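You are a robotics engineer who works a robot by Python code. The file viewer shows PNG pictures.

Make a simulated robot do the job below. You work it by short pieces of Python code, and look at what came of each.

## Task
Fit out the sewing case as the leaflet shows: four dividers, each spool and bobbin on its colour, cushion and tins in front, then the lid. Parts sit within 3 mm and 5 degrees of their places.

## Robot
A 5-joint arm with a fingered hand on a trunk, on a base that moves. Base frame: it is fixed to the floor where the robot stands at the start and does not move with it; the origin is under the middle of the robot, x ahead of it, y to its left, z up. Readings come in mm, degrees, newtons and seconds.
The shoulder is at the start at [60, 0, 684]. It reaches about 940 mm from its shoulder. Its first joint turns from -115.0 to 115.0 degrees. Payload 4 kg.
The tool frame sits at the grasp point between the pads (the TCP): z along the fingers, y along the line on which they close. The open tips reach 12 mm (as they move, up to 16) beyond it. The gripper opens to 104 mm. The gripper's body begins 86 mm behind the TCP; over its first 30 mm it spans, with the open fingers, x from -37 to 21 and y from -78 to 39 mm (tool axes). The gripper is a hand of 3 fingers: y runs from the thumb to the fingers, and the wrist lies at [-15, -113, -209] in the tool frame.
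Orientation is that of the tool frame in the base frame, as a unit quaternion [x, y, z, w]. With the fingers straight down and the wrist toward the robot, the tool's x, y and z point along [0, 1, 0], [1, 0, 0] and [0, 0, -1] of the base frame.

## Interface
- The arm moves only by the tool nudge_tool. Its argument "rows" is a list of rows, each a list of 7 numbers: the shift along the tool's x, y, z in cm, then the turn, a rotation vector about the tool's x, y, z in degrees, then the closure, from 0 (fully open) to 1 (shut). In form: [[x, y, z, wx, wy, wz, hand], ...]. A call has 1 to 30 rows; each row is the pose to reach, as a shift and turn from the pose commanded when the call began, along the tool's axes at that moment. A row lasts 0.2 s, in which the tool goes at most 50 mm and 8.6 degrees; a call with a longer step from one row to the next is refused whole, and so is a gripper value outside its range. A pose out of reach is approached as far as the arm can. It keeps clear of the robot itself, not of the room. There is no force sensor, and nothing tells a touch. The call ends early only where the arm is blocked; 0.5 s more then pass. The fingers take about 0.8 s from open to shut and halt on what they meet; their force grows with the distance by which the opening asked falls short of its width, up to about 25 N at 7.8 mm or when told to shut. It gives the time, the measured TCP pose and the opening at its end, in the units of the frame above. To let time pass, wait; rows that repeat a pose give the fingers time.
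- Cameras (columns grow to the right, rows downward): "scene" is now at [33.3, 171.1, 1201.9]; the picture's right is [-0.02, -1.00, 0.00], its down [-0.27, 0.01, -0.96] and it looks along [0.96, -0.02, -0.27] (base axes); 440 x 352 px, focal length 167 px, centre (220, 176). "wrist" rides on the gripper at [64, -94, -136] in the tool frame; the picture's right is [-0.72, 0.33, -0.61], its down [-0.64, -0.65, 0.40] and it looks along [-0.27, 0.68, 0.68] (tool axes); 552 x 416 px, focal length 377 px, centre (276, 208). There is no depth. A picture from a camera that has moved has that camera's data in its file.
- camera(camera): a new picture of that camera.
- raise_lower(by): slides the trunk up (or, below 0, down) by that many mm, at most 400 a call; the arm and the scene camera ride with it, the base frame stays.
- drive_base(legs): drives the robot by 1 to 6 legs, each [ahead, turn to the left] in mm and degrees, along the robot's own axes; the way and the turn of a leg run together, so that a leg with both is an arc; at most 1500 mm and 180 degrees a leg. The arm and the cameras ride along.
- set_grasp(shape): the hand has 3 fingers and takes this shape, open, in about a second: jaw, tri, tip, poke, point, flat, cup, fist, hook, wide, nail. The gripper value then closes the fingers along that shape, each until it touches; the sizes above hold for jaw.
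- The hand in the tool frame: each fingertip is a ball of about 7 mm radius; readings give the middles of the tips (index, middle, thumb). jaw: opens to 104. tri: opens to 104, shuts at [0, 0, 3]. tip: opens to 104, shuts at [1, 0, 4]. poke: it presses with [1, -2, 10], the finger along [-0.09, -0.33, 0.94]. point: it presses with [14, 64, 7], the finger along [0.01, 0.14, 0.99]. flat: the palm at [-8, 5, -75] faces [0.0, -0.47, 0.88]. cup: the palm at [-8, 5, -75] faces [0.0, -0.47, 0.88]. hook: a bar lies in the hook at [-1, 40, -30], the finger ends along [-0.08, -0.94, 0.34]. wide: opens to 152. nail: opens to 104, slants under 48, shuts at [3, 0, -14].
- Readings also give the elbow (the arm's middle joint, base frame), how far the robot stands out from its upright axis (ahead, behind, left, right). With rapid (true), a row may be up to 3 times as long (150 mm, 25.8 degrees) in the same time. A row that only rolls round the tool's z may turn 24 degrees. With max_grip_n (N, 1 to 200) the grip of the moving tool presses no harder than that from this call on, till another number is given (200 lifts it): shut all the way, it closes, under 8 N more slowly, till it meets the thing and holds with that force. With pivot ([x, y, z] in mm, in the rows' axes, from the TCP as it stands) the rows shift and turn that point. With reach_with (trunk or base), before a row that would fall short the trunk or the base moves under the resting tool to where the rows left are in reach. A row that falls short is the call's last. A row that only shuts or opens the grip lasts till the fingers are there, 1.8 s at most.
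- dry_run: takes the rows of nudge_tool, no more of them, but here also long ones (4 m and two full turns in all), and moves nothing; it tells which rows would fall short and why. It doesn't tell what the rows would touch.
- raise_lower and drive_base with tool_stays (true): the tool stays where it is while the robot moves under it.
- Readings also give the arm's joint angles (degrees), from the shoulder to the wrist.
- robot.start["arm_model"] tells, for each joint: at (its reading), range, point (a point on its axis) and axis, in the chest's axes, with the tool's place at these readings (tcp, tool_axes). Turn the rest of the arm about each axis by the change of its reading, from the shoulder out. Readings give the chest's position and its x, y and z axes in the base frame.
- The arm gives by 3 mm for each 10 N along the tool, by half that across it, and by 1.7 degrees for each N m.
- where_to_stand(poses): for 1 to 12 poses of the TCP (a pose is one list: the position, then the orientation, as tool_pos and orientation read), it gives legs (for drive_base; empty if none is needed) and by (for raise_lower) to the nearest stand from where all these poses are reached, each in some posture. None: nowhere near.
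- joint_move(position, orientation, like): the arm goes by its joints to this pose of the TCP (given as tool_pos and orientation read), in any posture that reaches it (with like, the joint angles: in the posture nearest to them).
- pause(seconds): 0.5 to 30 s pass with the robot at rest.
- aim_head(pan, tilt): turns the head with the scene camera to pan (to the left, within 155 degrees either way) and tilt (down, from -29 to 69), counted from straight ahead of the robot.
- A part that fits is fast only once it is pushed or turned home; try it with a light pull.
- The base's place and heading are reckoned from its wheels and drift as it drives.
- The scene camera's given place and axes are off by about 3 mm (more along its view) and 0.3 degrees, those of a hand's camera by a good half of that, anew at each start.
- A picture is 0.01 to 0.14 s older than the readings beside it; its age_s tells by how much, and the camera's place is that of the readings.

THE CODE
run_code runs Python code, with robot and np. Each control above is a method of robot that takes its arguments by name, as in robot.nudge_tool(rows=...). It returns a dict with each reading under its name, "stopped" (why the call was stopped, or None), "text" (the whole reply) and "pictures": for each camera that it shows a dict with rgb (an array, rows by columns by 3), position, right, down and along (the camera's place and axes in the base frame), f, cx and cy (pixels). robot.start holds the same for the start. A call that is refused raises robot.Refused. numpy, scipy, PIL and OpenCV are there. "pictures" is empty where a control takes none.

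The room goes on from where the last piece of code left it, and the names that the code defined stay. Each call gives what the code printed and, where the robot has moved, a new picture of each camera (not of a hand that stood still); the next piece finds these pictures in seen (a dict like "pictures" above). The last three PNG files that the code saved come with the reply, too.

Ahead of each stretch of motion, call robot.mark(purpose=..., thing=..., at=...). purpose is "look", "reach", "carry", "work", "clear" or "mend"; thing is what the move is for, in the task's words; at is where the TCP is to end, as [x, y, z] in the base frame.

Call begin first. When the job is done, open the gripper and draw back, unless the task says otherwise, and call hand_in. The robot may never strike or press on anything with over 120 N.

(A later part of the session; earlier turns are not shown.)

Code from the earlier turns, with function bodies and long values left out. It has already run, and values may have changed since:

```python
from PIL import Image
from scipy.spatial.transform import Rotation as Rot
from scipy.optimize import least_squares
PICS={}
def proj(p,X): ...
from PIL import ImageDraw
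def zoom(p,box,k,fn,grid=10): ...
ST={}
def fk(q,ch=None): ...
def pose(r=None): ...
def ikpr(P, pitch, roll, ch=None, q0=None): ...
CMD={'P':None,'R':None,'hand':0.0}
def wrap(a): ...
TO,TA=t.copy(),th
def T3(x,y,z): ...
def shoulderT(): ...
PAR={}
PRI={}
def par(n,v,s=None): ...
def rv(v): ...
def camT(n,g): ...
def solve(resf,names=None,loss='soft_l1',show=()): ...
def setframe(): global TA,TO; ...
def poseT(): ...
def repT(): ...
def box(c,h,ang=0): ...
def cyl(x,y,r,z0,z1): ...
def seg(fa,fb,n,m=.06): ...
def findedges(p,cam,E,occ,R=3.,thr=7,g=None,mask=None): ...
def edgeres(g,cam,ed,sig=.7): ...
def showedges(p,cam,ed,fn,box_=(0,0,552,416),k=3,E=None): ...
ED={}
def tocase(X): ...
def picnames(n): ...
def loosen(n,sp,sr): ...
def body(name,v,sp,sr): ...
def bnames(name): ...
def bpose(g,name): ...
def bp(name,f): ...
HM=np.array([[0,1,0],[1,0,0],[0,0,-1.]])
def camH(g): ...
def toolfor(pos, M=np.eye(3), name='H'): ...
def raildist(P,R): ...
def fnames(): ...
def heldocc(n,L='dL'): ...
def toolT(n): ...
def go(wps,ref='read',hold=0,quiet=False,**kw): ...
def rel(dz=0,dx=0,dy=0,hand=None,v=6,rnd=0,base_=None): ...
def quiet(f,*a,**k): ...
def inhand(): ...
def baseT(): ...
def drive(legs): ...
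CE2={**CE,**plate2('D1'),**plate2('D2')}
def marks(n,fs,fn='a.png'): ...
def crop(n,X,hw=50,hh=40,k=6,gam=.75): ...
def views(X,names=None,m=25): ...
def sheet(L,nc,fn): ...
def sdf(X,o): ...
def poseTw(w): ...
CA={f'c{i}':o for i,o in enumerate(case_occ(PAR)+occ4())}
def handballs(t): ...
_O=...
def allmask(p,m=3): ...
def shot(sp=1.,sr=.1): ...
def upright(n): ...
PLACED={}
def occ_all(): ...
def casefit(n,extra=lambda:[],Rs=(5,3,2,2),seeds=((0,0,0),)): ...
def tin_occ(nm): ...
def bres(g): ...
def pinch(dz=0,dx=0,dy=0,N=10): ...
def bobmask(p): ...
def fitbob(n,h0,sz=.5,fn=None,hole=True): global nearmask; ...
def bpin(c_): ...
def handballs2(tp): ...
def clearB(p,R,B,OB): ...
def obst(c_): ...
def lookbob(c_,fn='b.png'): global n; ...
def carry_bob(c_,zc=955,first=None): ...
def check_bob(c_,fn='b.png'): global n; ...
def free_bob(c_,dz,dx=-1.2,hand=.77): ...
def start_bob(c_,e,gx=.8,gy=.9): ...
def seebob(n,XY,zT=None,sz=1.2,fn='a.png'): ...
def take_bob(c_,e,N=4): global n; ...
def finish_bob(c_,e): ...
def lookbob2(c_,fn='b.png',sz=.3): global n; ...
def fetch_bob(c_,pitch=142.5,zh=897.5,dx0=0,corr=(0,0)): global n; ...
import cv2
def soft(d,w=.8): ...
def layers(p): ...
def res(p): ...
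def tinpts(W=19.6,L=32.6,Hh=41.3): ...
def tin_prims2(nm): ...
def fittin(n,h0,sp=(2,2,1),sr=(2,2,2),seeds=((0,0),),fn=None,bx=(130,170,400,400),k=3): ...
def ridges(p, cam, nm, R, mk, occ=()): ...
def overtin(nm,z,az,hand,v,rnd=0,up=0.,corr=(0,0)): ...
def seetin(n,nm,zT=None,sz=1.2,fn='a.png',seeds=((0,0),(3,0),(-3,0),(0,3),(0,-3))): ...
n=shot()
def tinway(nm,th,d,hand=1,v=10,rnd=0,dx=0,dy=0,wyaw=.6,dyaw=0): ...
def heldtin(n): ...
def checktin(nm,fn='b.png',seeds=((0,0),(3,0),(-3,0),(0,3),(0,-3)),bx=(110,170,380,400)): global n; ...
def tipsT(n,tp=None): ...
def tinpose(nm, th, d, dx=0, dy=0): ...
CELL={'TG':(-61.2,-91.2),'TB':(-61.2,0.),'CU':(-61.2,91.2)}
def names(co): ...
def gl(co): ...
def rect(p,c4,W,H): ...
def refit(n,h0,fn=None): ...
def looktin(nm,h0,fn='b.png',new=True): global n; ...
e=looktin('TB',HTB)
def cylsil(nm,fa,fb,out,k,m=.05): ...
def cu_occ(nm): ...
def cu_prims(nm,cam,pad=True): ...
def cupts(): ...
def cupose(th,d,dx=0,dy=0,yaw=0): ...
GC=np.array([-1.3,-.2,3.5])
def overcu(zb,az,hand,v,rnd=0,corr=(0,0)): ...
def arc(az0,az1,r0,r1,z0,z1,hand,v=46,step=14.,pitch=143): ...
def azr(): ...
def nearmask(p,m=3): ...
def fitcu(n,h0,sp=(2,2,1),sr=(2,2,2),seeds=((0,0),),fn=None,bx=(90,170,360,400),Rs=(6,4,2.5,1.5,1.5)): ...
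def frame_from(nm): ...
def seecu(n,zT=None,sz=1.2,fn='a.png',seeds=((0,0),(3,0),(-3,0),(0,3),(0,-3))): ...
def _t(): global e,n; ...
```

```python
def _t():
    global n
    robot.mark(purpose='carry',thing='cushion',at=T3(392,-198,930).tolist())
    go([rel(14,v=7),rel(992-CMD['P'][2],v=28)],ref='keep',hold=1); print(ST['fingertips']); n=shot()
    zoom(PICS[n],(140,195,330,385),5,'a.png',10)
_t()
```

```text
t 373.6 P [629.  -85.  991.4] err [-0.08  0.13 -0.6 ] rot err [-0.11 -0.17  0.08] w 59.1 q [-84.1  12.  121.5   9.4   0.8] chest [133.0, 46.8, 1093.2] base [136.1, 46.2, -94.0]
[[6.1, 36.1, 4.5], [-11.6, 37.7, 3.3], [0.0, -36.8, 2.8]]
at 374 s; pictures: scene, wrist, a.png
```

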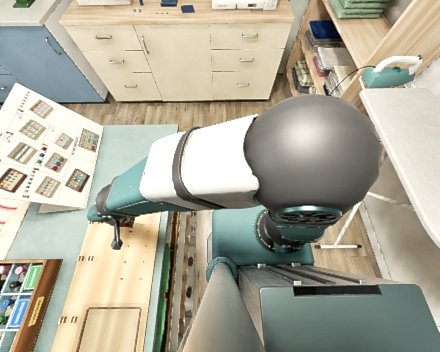

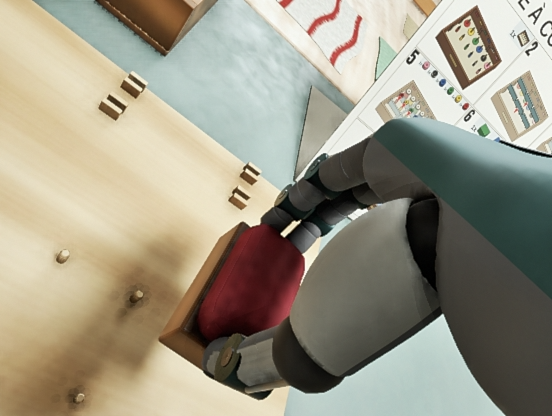

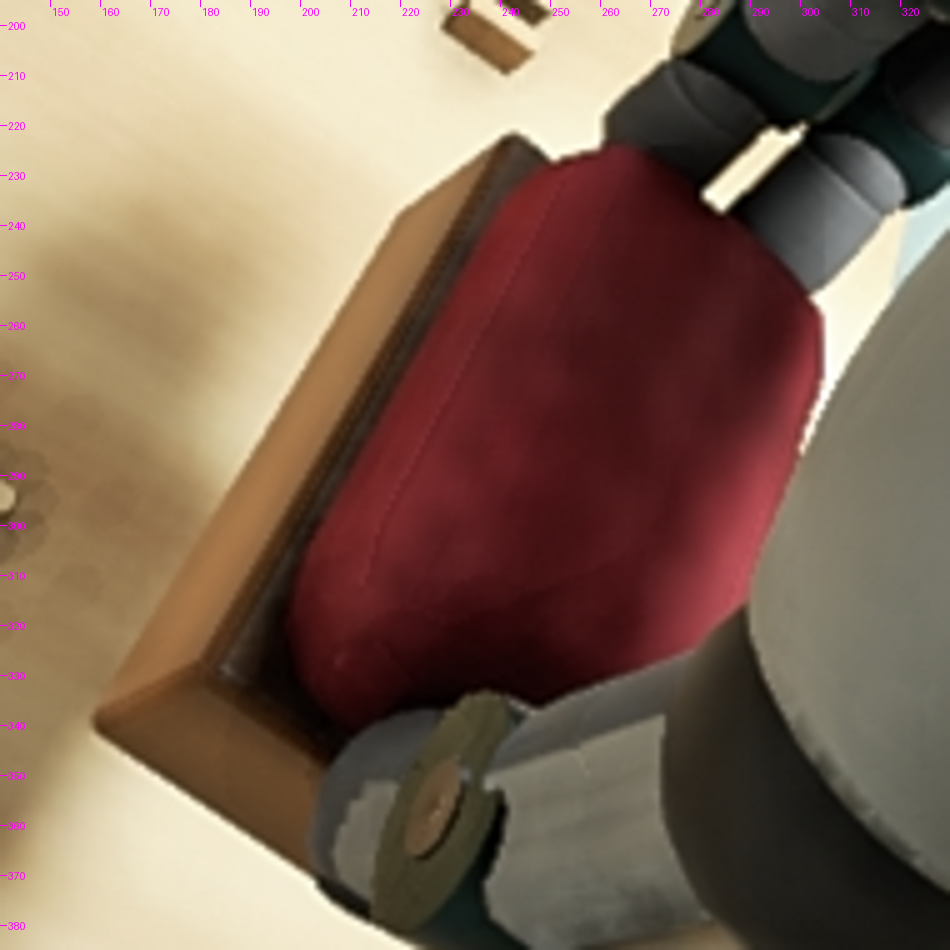

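```python
def cu_held(nm,cam):
    E=cu_prims(nm,cam); E.pop('tl1',None); E.pop('ts-1',None); S=lambda f1,f2,k,m=.08:seg(bp(nm,f1),bp(nm,f2),k,m)
    E['sl']=S(lambda g:(-g['cuL'],g['cuW'],-g['cuB']),lambda g:(g['cuL'],g['cuW'],-g['cuB']),9)
    E['ft']=S(lambda g:(g['cuL']-.6,g['cuW']-2,-.2),lambda g:(g['cuL']-.6,g['cuW']-5,-.2),2)
    E['bs-1']=S(lambda g:(-g['cuL']+.2,0,-g['cuH']+.7),lambda g:(-g['cuL']+.2,g['cuW'],-g['cuH']+.7),6,.12)
    E['ps1']=cylsil(nm,lambda g:(g['puL'],-g['puW'],g['puZ']),lambda g:(g['puL'],g['puW'],g['puZ']),(1,0,.3),7,.15)
    return E
def refitcu(n,h0,sp=(1,1,.7),sr=(1,1,1.5),Rs=(2.5,1.5,1.5),fn=None):
    cam=camH(PAR); mk=nearmask(PICS[n],1); body('H',h0,sp,sr)
    for R_ in Rs:
        ed=findedges(PICS[n],cam,cu_held('H',cam),cu_occ('H'),R_,thr=7,mask=mk); SD=quiet(solve,lambda g:edgeres(g,cam,ed,.5),bnames('H'))
    r_=edgeres(PAR,cam,ed,.5); print('cushion fit',(np.abs(r_)<1).sum(),'of',len(r_),inhand(),'sd',np.array([SD[k] for k in bnames('H')]))
    if fn: showedges(PICS[n],cam,ed,fn,(140,195,330,385),5)
def _t():
    cam=camH(PAR); body('H',[.3,-1.5,-11.5,-.4,0,0],(2,2,1),(1,1,2)); L,W,Hh=PAR['cuL']-.4,PAR['cuW']-.4,PAR['cuH']-.5
    pts=[((-L,W,-Hh),(158.8,339.3)),((L,W,-Hh),(219.5,238)),((L,W,-.3),(242,221.5)),((-L,W,-.3),(181,329.5))]
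    solve(lambda g:np.concatenate([(proj(cam,bp('H',lambda g,a=a:a)(g))[0]-b)/.6 for a,b in pts]),bnames('H'),show='all')
    refitcu(n,inhand(),(1.5,1.5,1),(1.5,1.5,2),fn='a.png')
_t()
```

```text
n 8 rms 1.29 | Hx=1.33(0.42) Hy=-2.04(0.29) Hz=-13.77(0.78) Ha=-1.58(0.59) Hb=-0.14(0.44) Hc=0.26(0.31)
cushion fit 27 of 33 [  0.13  -0.94 -10.43  -2.18   0.06  -0.35] sd [0.24 0.13 0.37 0.25 1.05 0.27]
at 374 s; pictures: a.png
```

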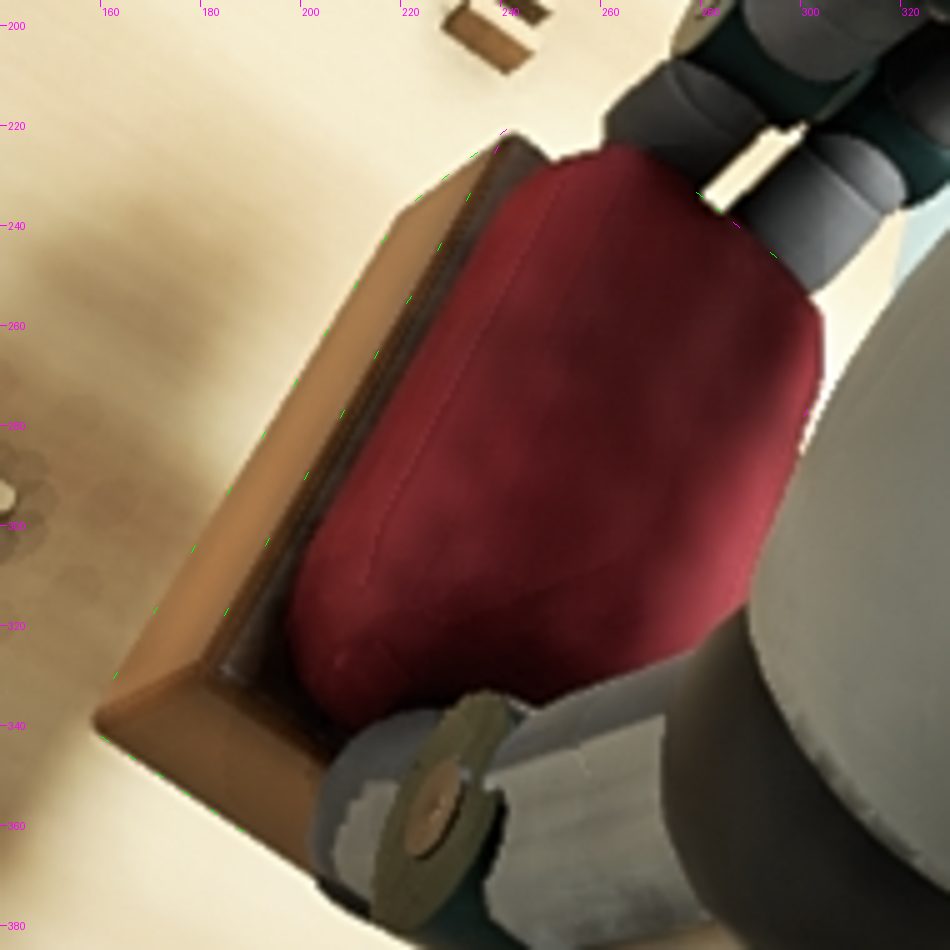

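```python
def _t():
    global n,HCU
    cam=camH(PAR); mk=nearmask(PICS[n],1); body('H',[.5,-1.3,-11.6,-.45,0,0],(.5,1.5,.3),(.2,.3,1.5)); N_=['cuL','cuW','cuH','cuB','puZ']
    for k in N_: PRI[k]=(PAR[k],{'cuH':1.5,'puZ':1.}.get(k,.3))
    for R_ in (2.5,1.5,1.5):
        ed=findedges(PICS[n],cam,cu_held('H',cam),cu_occ('H'),R_,thr=7,mask=mk); solve(lambda g:edgeres(g,cam,ed,.5),bnames('H')+N_,show='all' if R_==1.5 else ())
    HCU=inhand()
    b=baseT(); robot.mark(purpose='carry',thing='cushion',at=T3(392,-198,930).tolist())
    t=wrap(180-b[2]); drive([[-(10-b[1]),0],[-400*np.radians(abs(t)),t],[-150,0]]); repT(); print(shoulderT(),ST['fingertips'])
    n=shot(); marks(n,('st','bt','FL','FR','BL','BR'),'a.png')
_t()
```

```text
n 33 rms 0.51 | 
n 34 rms 0.47 | Hx=-0.31(0.25) Hy=-1.32(0.32) Hz=-11.78(0.28) Ha=-0.66(0.19) Hb=0.12(0.29) Hc=-0.21(0.18) cuL=33.32(0.15) cuW=20.21(0.29) cuH=24.61(0.53) cuB=1.30(0.28) puZ=7.54(0.30)
n 33 rms 0.43 | Hx=-0.30(0.25) Hy=-1.33(0.32) Hz=-11.78(0.28) Ha=-0.65(0.19) Hb=0.11(0.29) Hc=-0.26(0.18) cuL=33.33(0.15) cuW=20.21(0.29) cuH=24.65(0.53) cuB=1.27(0.28) puZ=7.51(0.30)
plan [ 157.38  411.05 -180.  ]
None t 381.6 base T [ 154.51  420.05 -176.25]
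  T: [ 90.24 -88.33 991.2 ] closing az -93.30 up 0.18 tilt 0.70 w 59.0
[ 95.06 415.96] [[6.1, 36.1, 4.5], [-11.6, 37.7, 3.3], [0.0, -36.8, 2.8]]
at 382 s; pictures: scene, wrist, a.png
```

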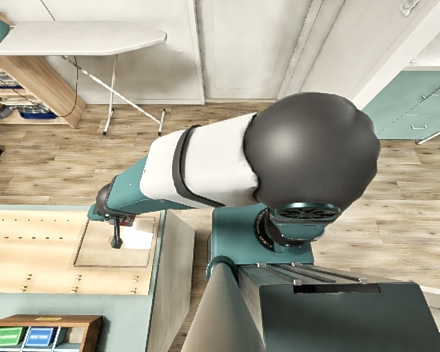

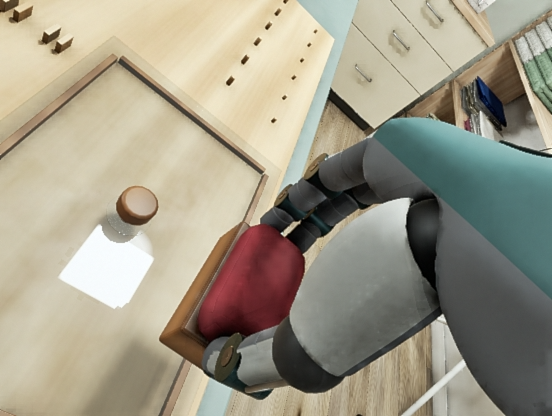

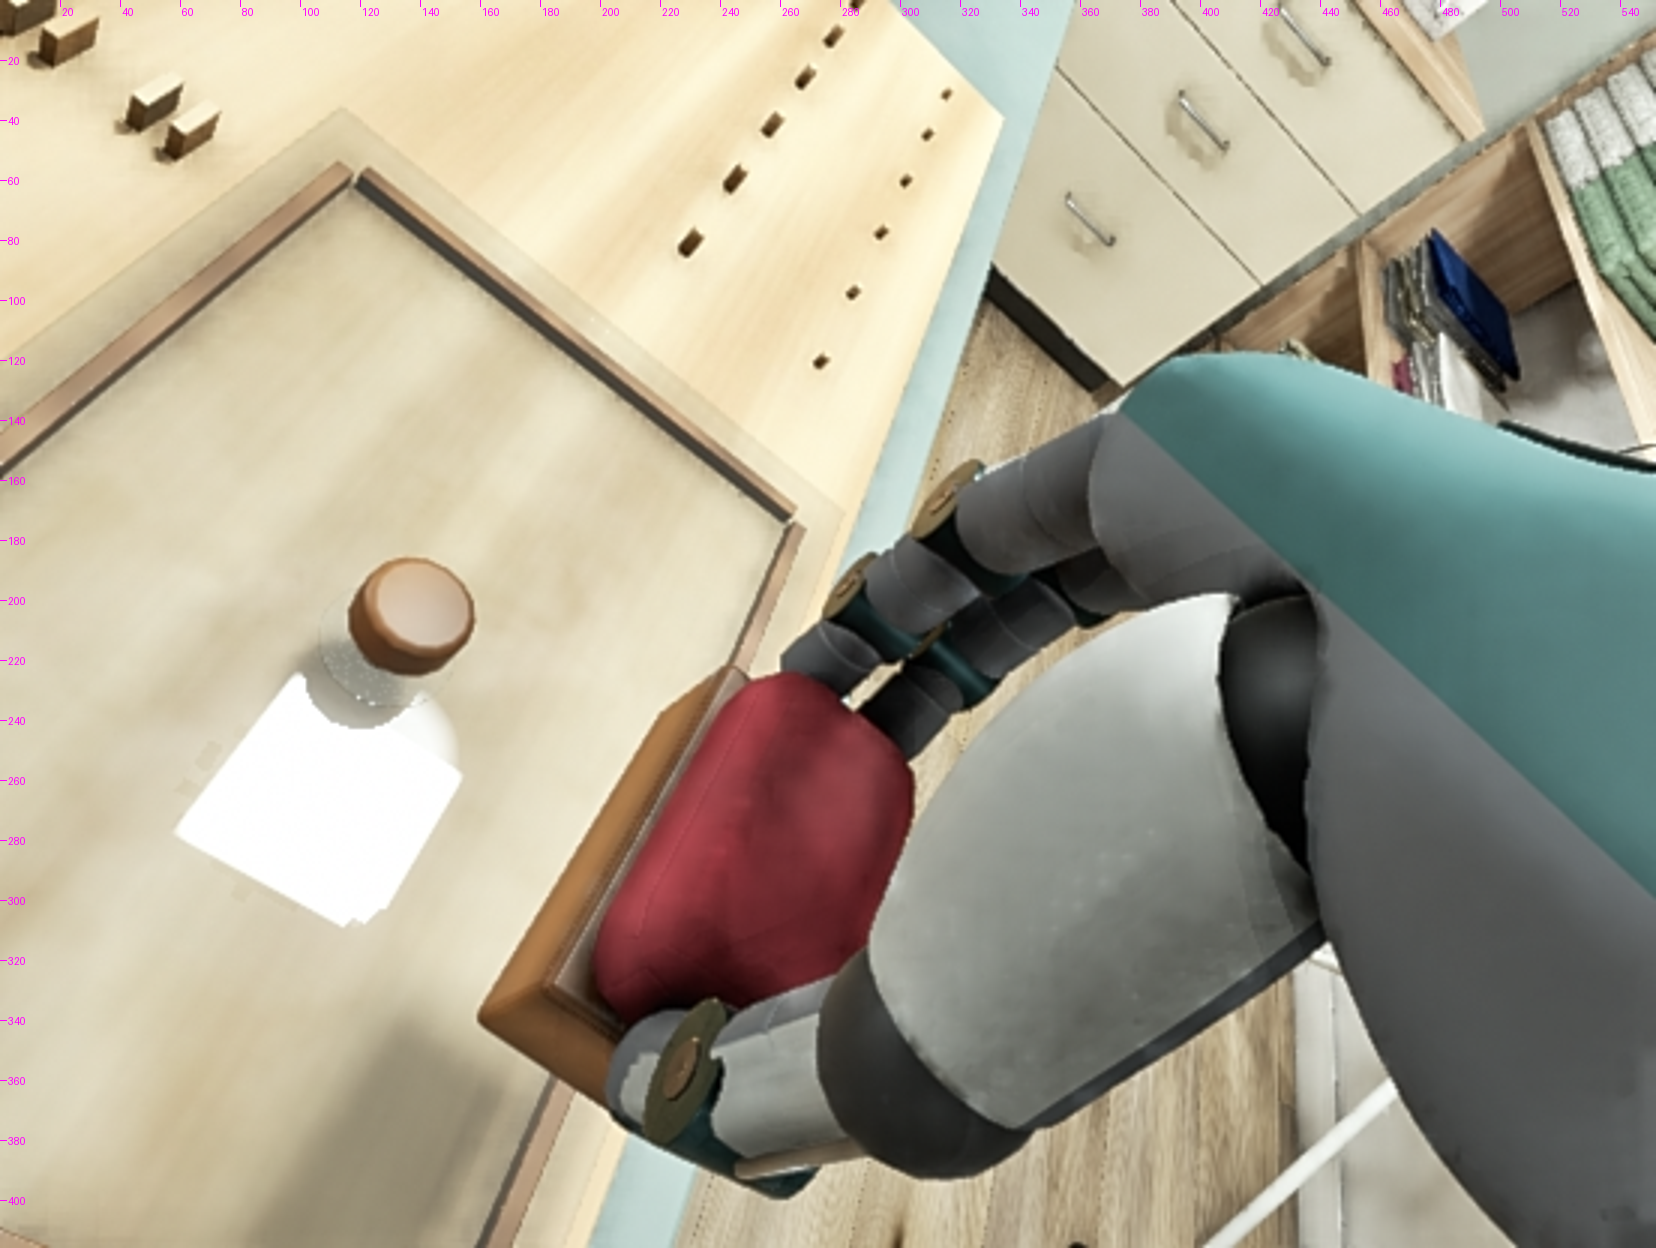

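```python
NL=n
def _t():
    for nm,X in (('knob',(135,-161,892)),('BR',(225,-296,875)),('FR',(45,-296,875)),('BL',(225,-26,875)),('FL',(45,-26,875))):
        print(nm,views(np.array(X,float),m=15)[:14])
    L=[]
    for nm in [v[1] for v in views(np.array([135,-161,892.]),m=15)][:12]:
        im=Image.fromarray(PICS[nm]['rgb']); ImageDraw.Draw(im).text((5,5),nm,fill=(255,0,0)); L.append(np.array(im))
    sheet(L,3,'a.png'); zoom(PICS[NL],(95,175,175,255),10,'b.png',10)
_t()
```

```text
knob [(286, 'p136')]
BR [(180, 'p122'), (180, 'p123'), (184, 'p107'), (184, 'p108'), (193, 'p121'), (195, 'p106'), (201, 'p61'), (202, 'p60'), (218, 'p59'), (221, 'p68'), (221, 'p69'), (222, 'p66'), (225, 'p70'), (227, 'p67')]
FR [(162, 'p77'), (165, 'p78'), (174, 'p79'), (176, 'p76')]
BL []
FL []
at 382 s; pictures: a.png, b.png
```

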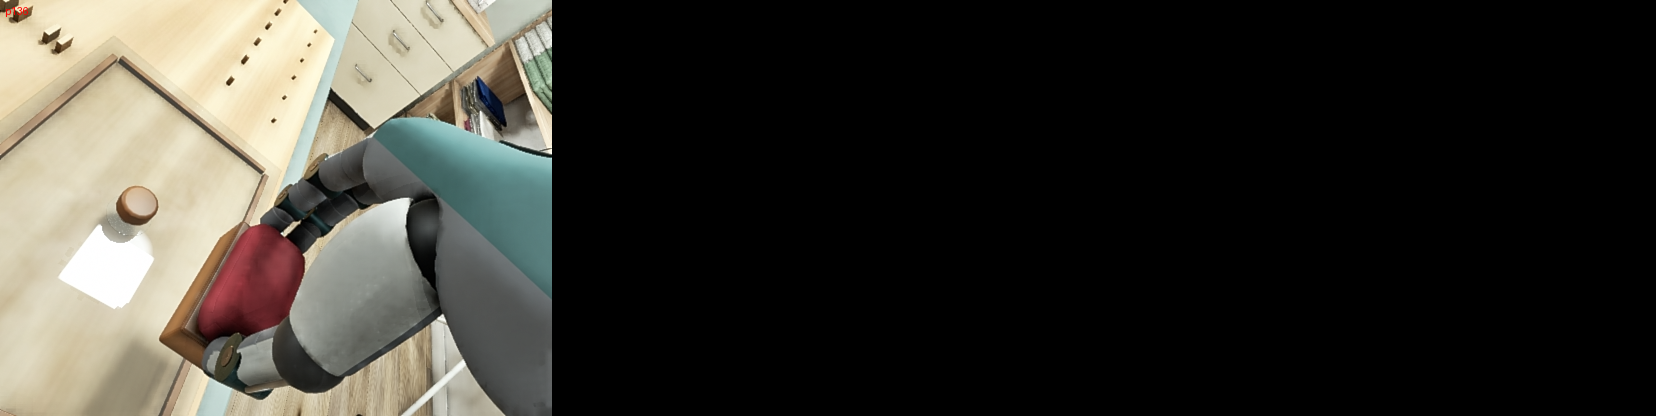

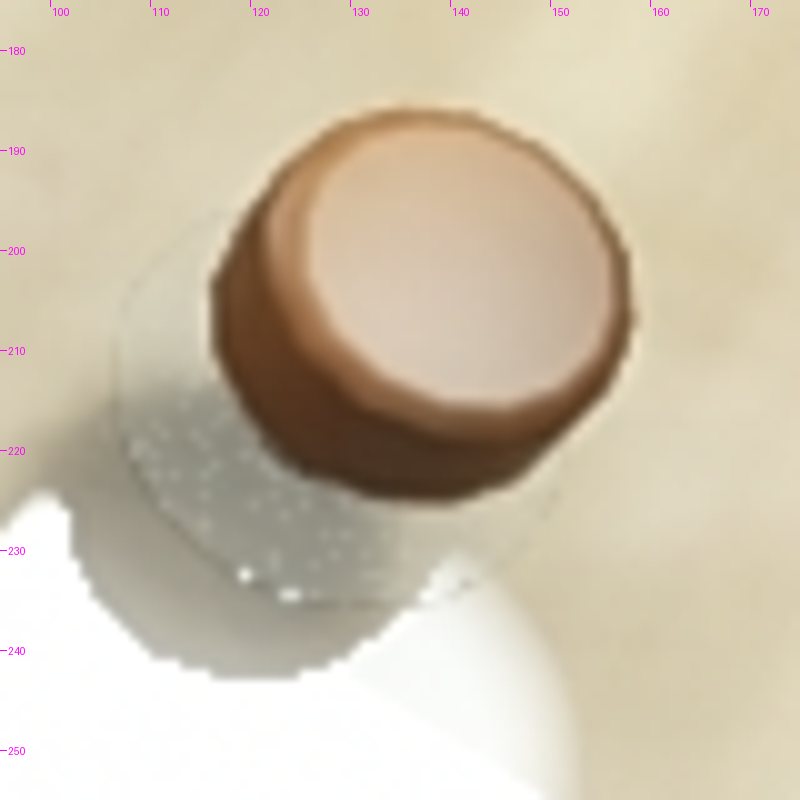

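```python
def _t():
    L=[crop(m,np.array([225,-296,875.]),60,55,6,1.2) for m in ('p122','p107','p61','p68')]+[crop(m,np.array([45,-296,875.]),60,55,6,1.2) for m in ('p77','p76')]
    sheet(L,3,'a.png')
    L=[np.array(zoom(PICS[NL],b,8,None,10)) for b in ((70,20,160,100),(215,135,305,215))]; sheet(L,2,'b.png')
    print([v for v in views(np.array([225,-296,875.]),m=15)])
_t()
```

```text
[(180, 'p122'), (180, 'p123'), (184, 'p107'), (184, 'p108'), (193, 'p121'), (195, 'p106'), (201, 'p61'), (202, 'p60'), (218, 'p59'), (221, 'p68'), (221, 'p69'), (222, 'p66'), (225, 'p70'), (227, 'p67'), (237, 'p41'), (238, 'p42'), (251, 'p40'), (281, 'p114'), (281, 'p115'), (282, 'wR'), (283, 'p65'), (291, 'p113'), (296, 'p77'), (299, 'p78'), (303, 'p79'), (305, 'p76'), (342, 'wC'), (357, 'wX'), (394, 'p136'), (420, 'wB')]
at 382 s; pictures: b.png
```

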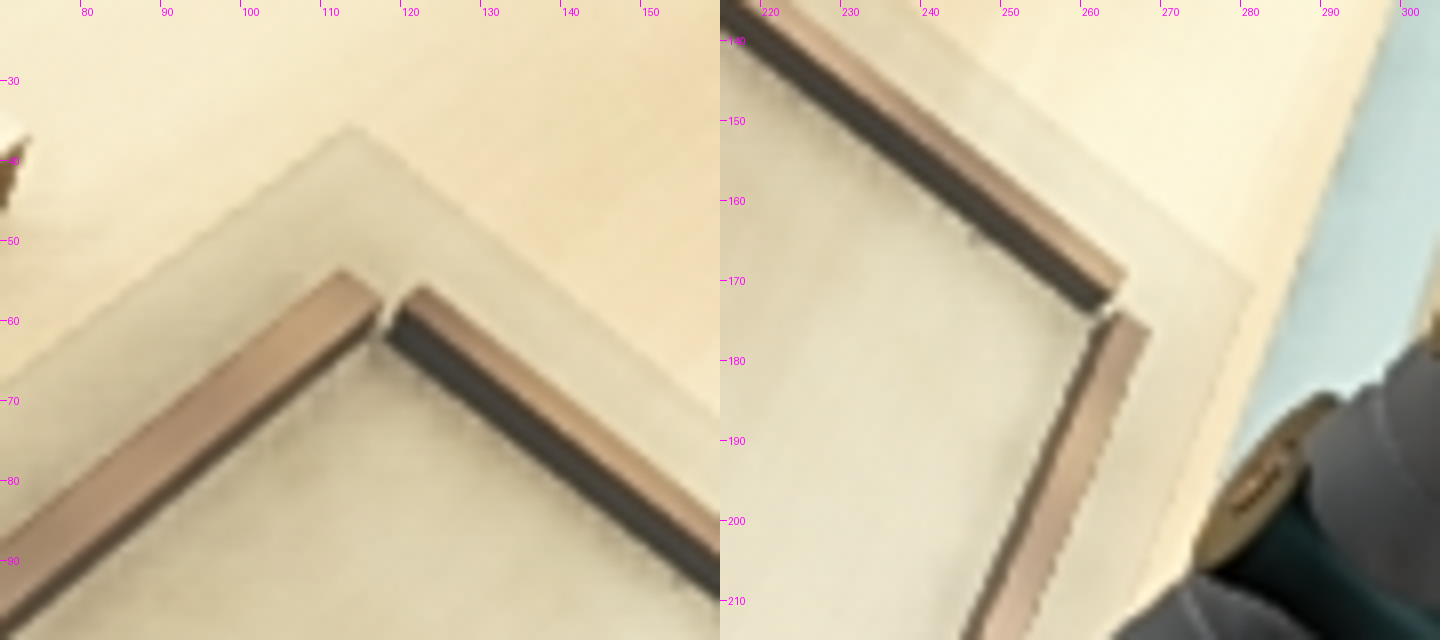

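```python
def _t():
    L=[crop(m,np.array([225,-296,875.]),60,55,6,1.2) for m in ('p122','p107')]+[crop(m,np.array([45,-296,875.]),60,55,6,1.2) for m in ('p77',)]+[crop('p61',np.array([225,-296,875.]),60,55,6,1.2)]
    sheet(L,2,'a.png')
_t()
```

```text
at 382 s; pictures: a.png
```

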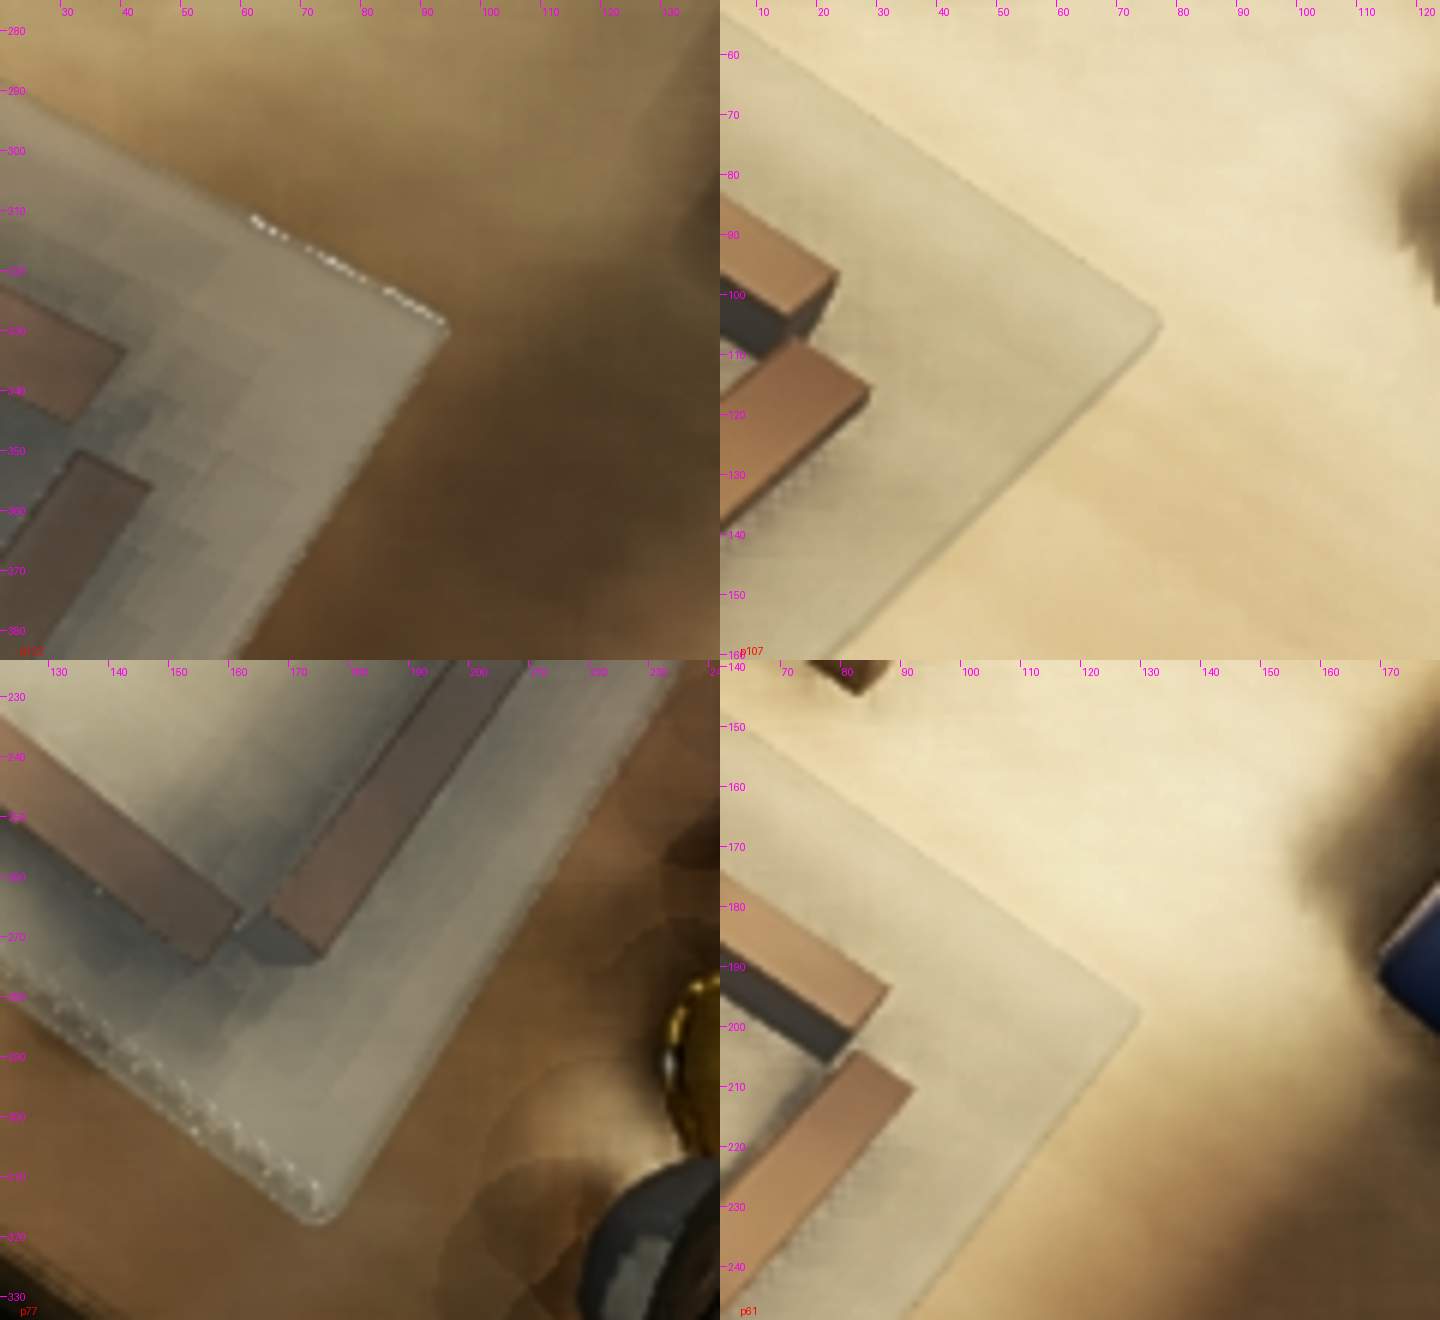

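```python
LDP={'lpA':(88,3),'lpB':(133,3),'lpW':(4.5,1),'lpG':(1,1),'lpH':(6,1.5),'ldA':(100,4),'ldB':(145,4),'ldT':(3,.7),'knR':(12.5,1),'knH':(20,4),'knL':(8,3),'knB':(2,.7)}
for k_,(v_,s_) in LDP.items(): par(k_,v_,s_)
body('LD',[135,-161,875.5,0,0,0],(8,8,1.5),(.01,.01,5))
def lpt(kind,sx,sy,z=0):
    # corners of the lip bars: l/s = long/short bar, o/i = outer/inner; p = the plate
    def f(g):
        A,B,w,G=g['lpA'],g['lpB'],g['lpW'],g['lpG']; zz=-z*g['lpH']
        return {'lo':(sx*A,sy*(B-w-G),zz),'li':(sx*(A-w),sy*(B-w-G),zz),'so':(sx*(A-w-G),sy*B,zz),'si':(sx*(A-w-G),sy*(B-w),zz),'p':(sx*g['ldA'],sy*g['ldB'],g['ldT'])}[kind]
    return f
def ring(nm,fr,fz,a0,a1,k):
    # part of a level circle about the body's z, angles counted from the side that faces the camera
    def f(g,c):
        o,M=bpose(g,nm); d=M.T@(c['position']-o); a=np.arctan2(d[1],d[0])+np.radians(np.linspace(a0,a1,k)); r=fr(g)
        return o+np.c_[r*np.cos(a),r*np.sin(a),np.full(k,fz(g))]@M.T,np.c_[-np.sin(a),np.cos(a),0*a]@M.T
    return f
def lid_prims(nm,cam,plate=True,knob=True,dens=1):
    E={}; o,M=bpose(PAR,nm); c=M.T@(cam['position']-o); S=lambda f1,f2,k,m=.02:seg(bp(nm,f1),bp(nm,f2),int(k*dens),m)
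    for s in (1,-1):
        for b,ax,k in (('l',0,24),('s',1,16)):
            ends=(lambda kind,z:(lpt(kind,s,1,z),lpt(kind,s,-1,z))) if b=='l' else (lambda kind,z:(lpt(kind,1,s,z),lpt(kind,-1,s,z)))
            lim=PAR['lpA'] if b=='l' else PAR['lpB']; u=s*c[ax]
            if u<lim-PAR['lpW']-35: E[f'{b}o{s}']=S(*ends(b+'o',0),k); E[f'{b}i{s}']=S(*ends(b+'i',0),k); E[f'{b}ib{s}']=S(*ends(b+'i',1),k)
            elif u>lim+35: E[f'{b}i{s}']=S(*ends(b+'i',0),k); E[f'{b}o{s}']=S(*ends(b+'o',0),k); E[f'{b}ob{s}']=S(*ends(b+'o',1),k)
            elif u<lim-PAR['lpW']/2: E[f'{b}o{s}']=S(*ends(b+'o',0),k)
            else: E[f'{b}i{s}']=S(*ends(b+'i',0),k)
            if plate and u<lim: E[f'p{b}{s}']=S(*ends('p',0),k/2)
    if knob:
        E['kfar']=ring(nm,lambda g:g['knR']-.3*g['knB'],lambda g:g['knH']-.3*g['knB'],105,255,10)
        E['ktop']=ring(nm,lambda g:g['knR']-g['knB'],lambda g:g['knH'],-80,80,8)
        E['kbot']=ring(nm,lambda g:g['knR']-.3*g['knB'],lambda g:g['knL']+.3*g['knB'],-70,70,9)
    return E
def knob_occ(nm):
    o,M=bpose(PAR,nm); return [cyl(o[0],o[1],PAR['knR']-1.5,o[2]+PAR['knL']+1.5,o[2]+PAR['knH']-1.5)]
LO=[('p122','lo',1,-1,0,41.2,333.7),('p122','li',1,-1,0,32.2,345.8),('p122','si',1,-1,0,33,350.2),('p122','so',1,-1,0,45.3,356.2),('p122','p',1,-1,0,95.2,329.7),
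('p107','lo',1,-1,0,23.7,96.3),('p107','li',1,-1,0,15.5,103.5),('p107','li',1,-1,1,11.5,111),('p107','si',1,-1,0,16.2,107.2),('p107','so',1,-1,0,29.3,115.2),('p107','p',1,-1,0,77.8,104.3),
('p77','li',-1,-1,0,162.5,266.5),('p77','lo',-1,-1,0,155.8,275),('p77','si',-1,-1,0,167,266.3),('p77','so',-1,-1,0,175.5,273.5),('p77','p',-1,-1,0,176.2,317),
('p61','lo',1,-1,0,88.2,193.5),('p61','li',1,-1,0,82.2,200.7),('p61','li',1,-1,1,78.3,206.5),('p61','si',1,-1,0,82.7,204),('p61','so',1,-1,0,92.3,210.5),('p61','p',1,-1,0,130.2,197.7),
(NL,'lo',1,-1,0,112.9,53.6),(NL,'li',1,-1,0,118.1,57.8),(NL,'so',1,-1,0,122.5,55.8),(NL,'si',1,-1,0,119.9,58.1),(NL,'si',1,-1,1,118.1,62.3),(NL,'p',1,-1,0,114,35.5),
(NL,'so',-1,-1,0,266,169.3),(NL,'si',-1,-1,0,264,172.1),(NL,'si',-1,-1,1,261.8,174.6),(NL,'li',-1,-1,0,264.6,173.9),(NL,'lo',-1,-1,0,269,176.5),(NL,'p',-1,-1,0,282.1,171.3)]
def lidpts(g):
    C={m:camT(m,g) for m in set(o[0] for o in LO)}
    r=[(proj(C[m],bp('LD',lpt(k,sx,sy,z))(g))[0]-(u,v))/.5 for m,k,sx,sy,z,u,v in LO]
    r.append((proj(C[NL],bp('LD',lambda g:(0,0,g['knH']))(g))[0]-(140.5,201.5))/.7); r.append([(g['LDz']-g['lpH']-869.5)/.3])
    return np.concatenate(r)
def _t():
    for k,s in zip(fnames(),(30,30,5)): PRI[k]=(PAR[k],s)
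    for m in ('p122','p107','p77','p61',NL): loosen(m,1.5,.12)
    solve(lidpts,['LDx','LDy','LDz','LDc']+list(LDP)+fnames()+sum([picnames(m) for m in ('p122','p107','p77','p61',NL)],[]),show=['LDx','LDy','LDz','LDc']+list(LDP)+fnames())
    setframe(); print(baseT(),shoulderT())
_t()
```

```text
n 71 rms 0.59 | LDx=129.43(1.17) LDy=-158.63(1.92) LDz=874.93(0.38) LDc=-0.49(0.37) lpA=88.85(0.47) lpB=131.50(1.75) lpW=4.91(0.10) lpG=1.22(0.09) lpH=5.42(0.26) ldA=98.61(0.49) ldB=140.99(1.75) ldT=3.11(0.26) knR=12.50(1.00) knH=23.69(2.71) knL=8.00(3.00) knB=2.00(0.70) ox16=577.00(2.69) oy16=473.98(2.69) oa16=-1.64(0.41)
[ 155.21  409.93 -178.76] [ 95.63 408.45]
at 382 s; pictures: none, as the robot has not moved
```

```python
PAR.update(zip(bnames('H'),HCU)); CUC=np.array([0,0,20-PAR['cuH']])
def _t():
    OB=dict(CA); OB.update(PLACED); oh,Mh=bpose(PAR,'H'); Bf=handballs2([[6.1,36.1,4.5],[-11.6,37.7,3.3],[0,-36.8,2.8]]); Bo=handballs(40.5)
    for th in (8,11,14,17):
        row=[]
        for d in (15,17,19,21,23,26):
            o,M=cupose(th,d); p,R=toolfor(o,M); X=o+cupts()@M.T; ct=min(sdf(X,ob).min() for ob in OB.values())
            row.append('d%d c %.1f f %.1f/%.1f th %.1f'%(d,ct,clearB(p,R,Bf[:20],OB)[0][0],clearB(p,R,Bo[:20],OB)[0][0],clearB(p,R,Bo[20:],OB)[0][0]))
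        print(th,' | '.join(row),raildist(p,R))
_t()
```

```text
8 d15 c 4.3 f 1.6/0.3 th -1.8 | d17 c 4.3 f 3.4/2.3 th -1.7 | d19 c 4.3 f 5.3/4.3 th -1.0 | d21 c 4.3 f 7.2/6.3 th 0.1 | d23 c 4.3 f 9.1/8.3 th 1.6 | d26 c 4.3 f 12.0/11.3 th 4.1 (np.float64(-267.0521226235776), np.float64(565.7071027315474), array([422.2 , 415.72]))
11 d15 c 4.0 f -0.3/-1.9 th -0.6 | d17 c 4.0 f 1.4/0.1 th -0.1 | d19 c 4.0 f 3.3/2.1 th 0.9 | d21 c 4.0 f 5.1/4.0 th 2.3 | d23 c 4.0 f 7.0/6.0 th 3.8 | d26 c 4.9 f 10.0/9.0 th 6.3 (np.float64(-265.35185782795736), np.float64(575.0762282343042), array([420.5 , 415.68]))
14 d15 c 3.9 f -2.0/-4.1 th 1.0 | d17 c 3.9 f -0.5/-2.1 th 1.8 | d19 c 3.9 f 1.3/-0.2 th 3.0 | d21 c 3.9 f 3.1/1.8 th 4.4 | d23 c 4.3 f 5.0/3.8 th 6.0 | d26 c 6.1 f 7.9/6.8 th 8.5 (np.float64(-263.19415111264806), np.float64(584.5558994084586), array([418.34, 415.64]))
17 d15 c 3.9 f -3.3/-6.0 th 2.8 | d17 c 3.9 f -2.2/-4.3 th 3.9 | d19 c 3.9 f -0.6/-2.4 th 5.2 | d21 c 4.3 f 1.1/-0.4 th 6.6 | d23 c 5.4 f 3.0/1.6 th 8.2 | d26 c 5.8 f 5.8/4.6 th 10.7 (np.float64(-260.375036096938), np.float64(594.1269086347388), array([415.53, 415.58]))
at 382 s; pictures: none, as the robot has not moved
```

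```python
def heldcu(n):
    o,M=heldocc(n); return [box(o+M@CUC,(34.5,21,21),M)]
def relocal(n,extra,span=12,step=6):
    # place the present stand by the case's edges
    best=None; f0=[PAR[k] for k in fnames()]
    for k,s in zip(fnames(),(20,20,2)): PRI[k]=(PAR[k],s)
    P=pose()[0]; mk=allmask(PICS[n])
    for dx in np.arange(-span,span+1,step):
        for dy in np.arange(-span,span+1,step):
            PAR.update(zip(fnames(),[f0[0]+dx,f0[1]+dy,f0[2]]))
            for R_ in (9,6,3):
                ed=findedges(PICS[n],camT(n,PAR),CE2,occ_all()+extra(),R_,mask=mk); quiet(solve,lambda g:edgeres(g,camT(n,g),ed,1.),fnames())
            sc=(np.abs(edgeres(PAR,camT(n,PAR),ed))<1.2).sum()
            if best is None or sc>best[0]: best=(sc,[PAR[k] for k in fnames()])
    PAR.update(zip(fnames(),best[1]))
    for R_ in (3,2,2):
        ED[n]=findedges(PICS[n],camT(n,PAR),CE2,occ_all()+extra(),R_,mask=mk); SD=quiet(solve,lambda g:edgeres(g,camT(n,g),ED[n]),fnames()+[n+'pz',n+'rx',n+'ry'])
    r_=edgeres(PAR,camT(n,PAR),ED[n]); setframe(); print('located',(np.abs(r_)<1).sum(),'of',len(r_),'sd',[round(SD[k],2) for k in fnames()],'pz %.1f'%PAR[n+'pz'],'base',baseT(),'shoulder',shoulderT())
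def _t():
    global n
    robot.mark(purpose='carry',thing='cushion',at=T3(392,-198,930).tolist())
    drive([[-264,0]]); repT(); n=shot(1.5,.15); relocal(n,lambda:heldcu(n),6,6); showedges(PICS[n],camT(n,PAR),ED[n],'a.png',(0,0,420,416),3)
_t()
```

```text
plan [ 419.15  415.66 -178.76]
None t 383.7 base T [ 415.95  415.81 -179.06]
  T: [327.17 -88.44 991.5 ] closing az -95.93 up 0.18 tilt 0.70 w 58.2
located 125 of 159 sd [np.float64(0.51), np.float64(0.41), np.float64(0.05)] pz 0.5 base [ 415.41  418.   -178.93] shoulder [354.81 417.24]
at 384 s; pictures: scene, wrist, a.png
```

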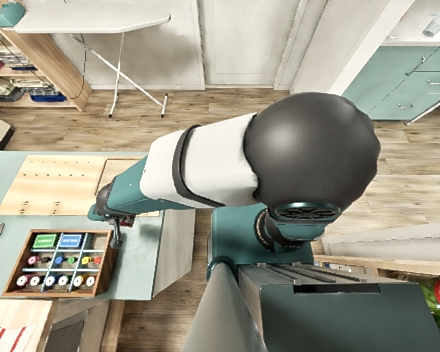

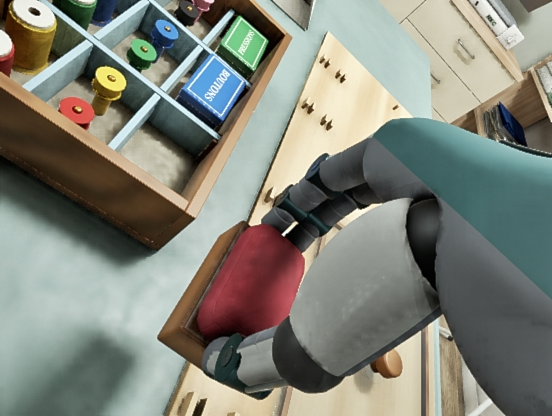

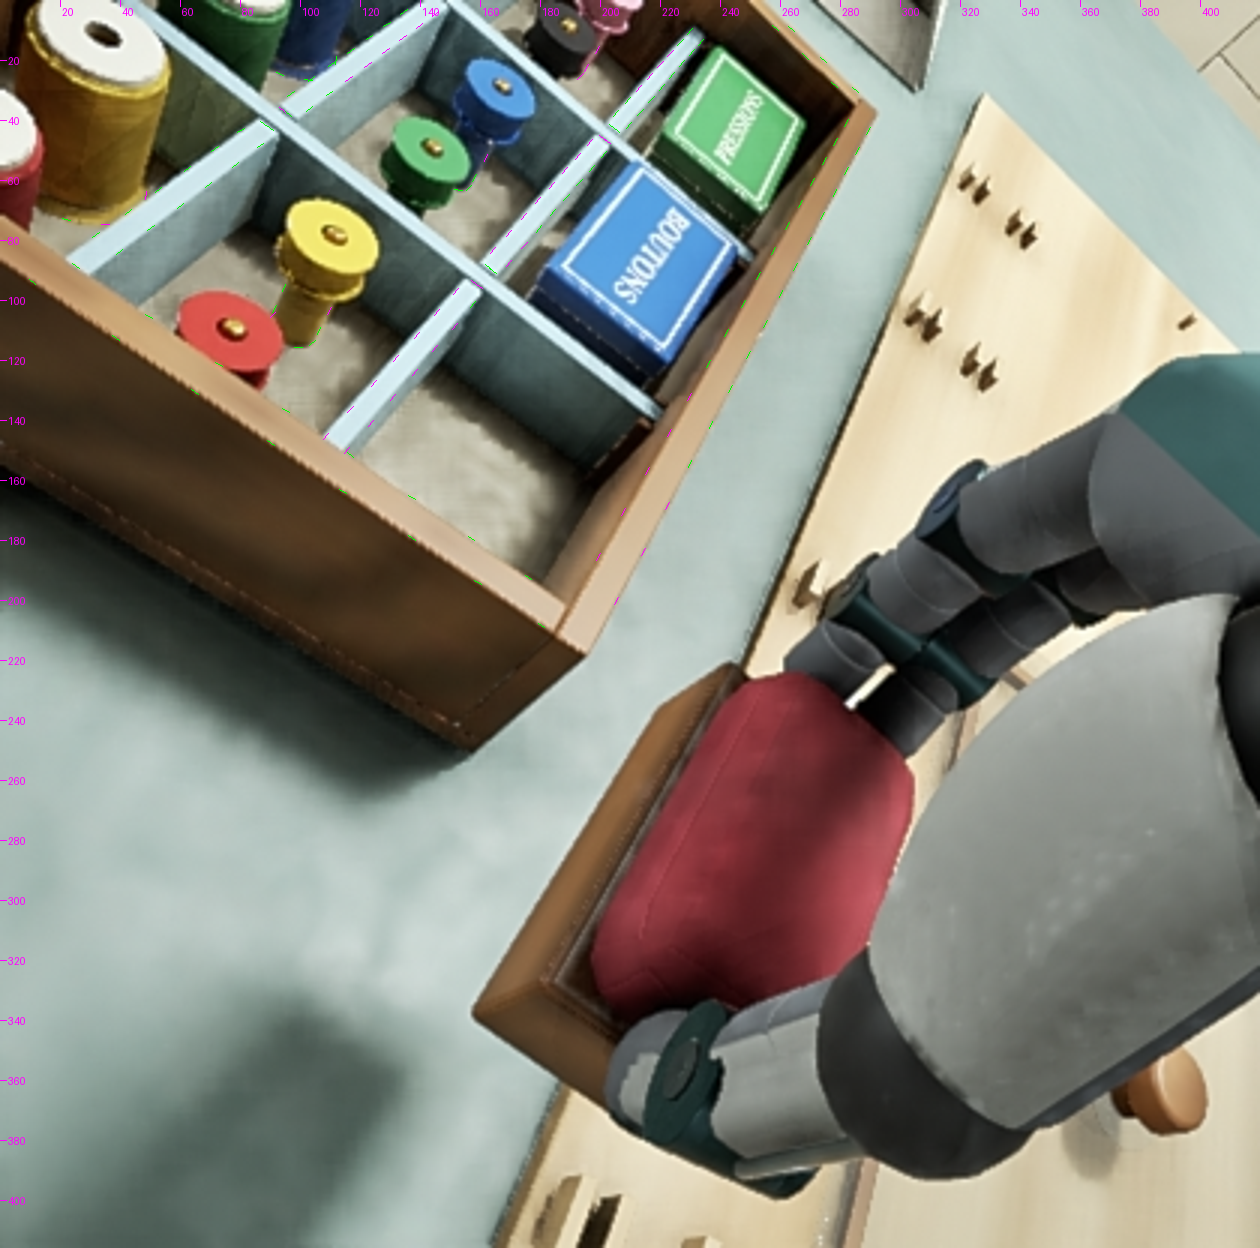

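```python
def cuway(th,d,hand=1,v=10,rnd=0,dx=0,dy=0,wyaw=.6):
    o,M=cupose(th,d,dx,dy); Eb=T3(*(o+M@CUC)); Md=rv([0,0,TA])@M
    oh,Mh=bpose(PAR,'H'); et=HM.T@(oh+Mh@CUC); Mt=HM.T@Mh; q0,_=ikpr(T3(*o),143+th,0); Wt=np.array([3,1,wyaw])
    def f(q):
        p,R=fk(q); r=rv([0,0,-TA])@Rot.from_matrix(R@Mt@Md.T).as_rotvec(); return np.r_[10*(p+R@et-Eb),100*r*Wt]
    s=least_squares(f,q0); q=s.x; cuway.err=np.degrees(s.fun[3:]/100/Wt); cuway.q=q
    if np.linalg.norm(s.fun[:3])>2: raise Exception('no pose')
    return (fk(q)[0],q[1:4].sum(),q[4],hand,v,rnd)
def lookcu(fn='b.png'):
    global n
    h0=inhand(); n=shot(); refitcu(n,h0,(.6,.8,.3),(1,.4,1),fn=fn); casefit(n,lambda:heldcu(n))
    o,M=heldocc(n); E=o+M@CUC; e=np.r_[tocase(E)-CELL['CU'],E[2]-PAR['zf']-20]; p,R=toolT(n); OB=dict(CA); OB.update(PLACED); B=handballs2(ST['fingertips']); Bo=handballs(40.5); X=o+cupts()@M.T
    print('middle off',e,'tip %.1f side %.2f yaw %.2f'%(-np.degrees(np.arcsin(M[2,0])),np.degrees(np.arcsin(M[2,1])),np.degrees(np.arctan2(M[1,1],M[0,1]))-PAR['ca']),'TCP',p)
    print('room: cushion %.1f'%min(sdf(X,ob).min() for ob in OB.values()),'fingers',clearB(p,R,B[:20],OB),clearB(p,R,Bo[:20],OB),'thumb',clearB(p,R,B[20:],OB),'opened',clearB(p,R,Bo[20:],OB)); return e
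def _t():
    global e
    refitcu(n,HCU,(.6,.8,.3),(2,.4,1),fn='a.png')
    w=cuway(13,33,v=12,dx=.8,dy=-1.5); print(cuway.err,cuway.q); w1=cuway(11,76,v=36,rnd=16,dy=-2)
    go([w1,w],hold=1); e=lookcu()
_t()
```

```text
cushion fit 29 of 35 [ -0.32  -1.51 -11.57   2.37   0.2    0.16] sd [0.14 0.09 0.2  0.29 0.37 0.19]
[ 0.01 -2.09  2.42] [-91.13  38.78  84.93  32.04  -0.55]
t 386.6 P [965.1 256.7 940.2] err [ 0.53 -0.5   1.03] rot err [-0.01  0.07  0.15] w 58.3 q [-91.3  38.7  84.9  32.2  -0.6] chest [1003.2, 877.6, 1092.7] base [1004.5, 877.7, 179.2]
cushion fit 28 of 37 [ -0.37  -1.55 -11.45   3.5    0.27   0.25] sd [0.14 0.09 0.2  0.27 0.36 0.18]
case 139 of 192 [ 0.11 -1.93  0.56  0.05  0.08  0.17]
middle off [ 2.57 -2.83 35.14] tip 13.2 side 3.19 yaw 2.67 TCP [ 396.25 -204.85  941.16]
room: cushion 2.7 fingers [(16.3, 'TB'), (17.4, 'c33')] [(13.3, 'TB'), (16.4, 'c33')] thumb [(18.0, 'c1'), (29.2, 'c6')] opened [(16.9, 'c1'), (29.5, 'c6')]
at 387 s; pictures: scene, wrist, a.png, b.png
```

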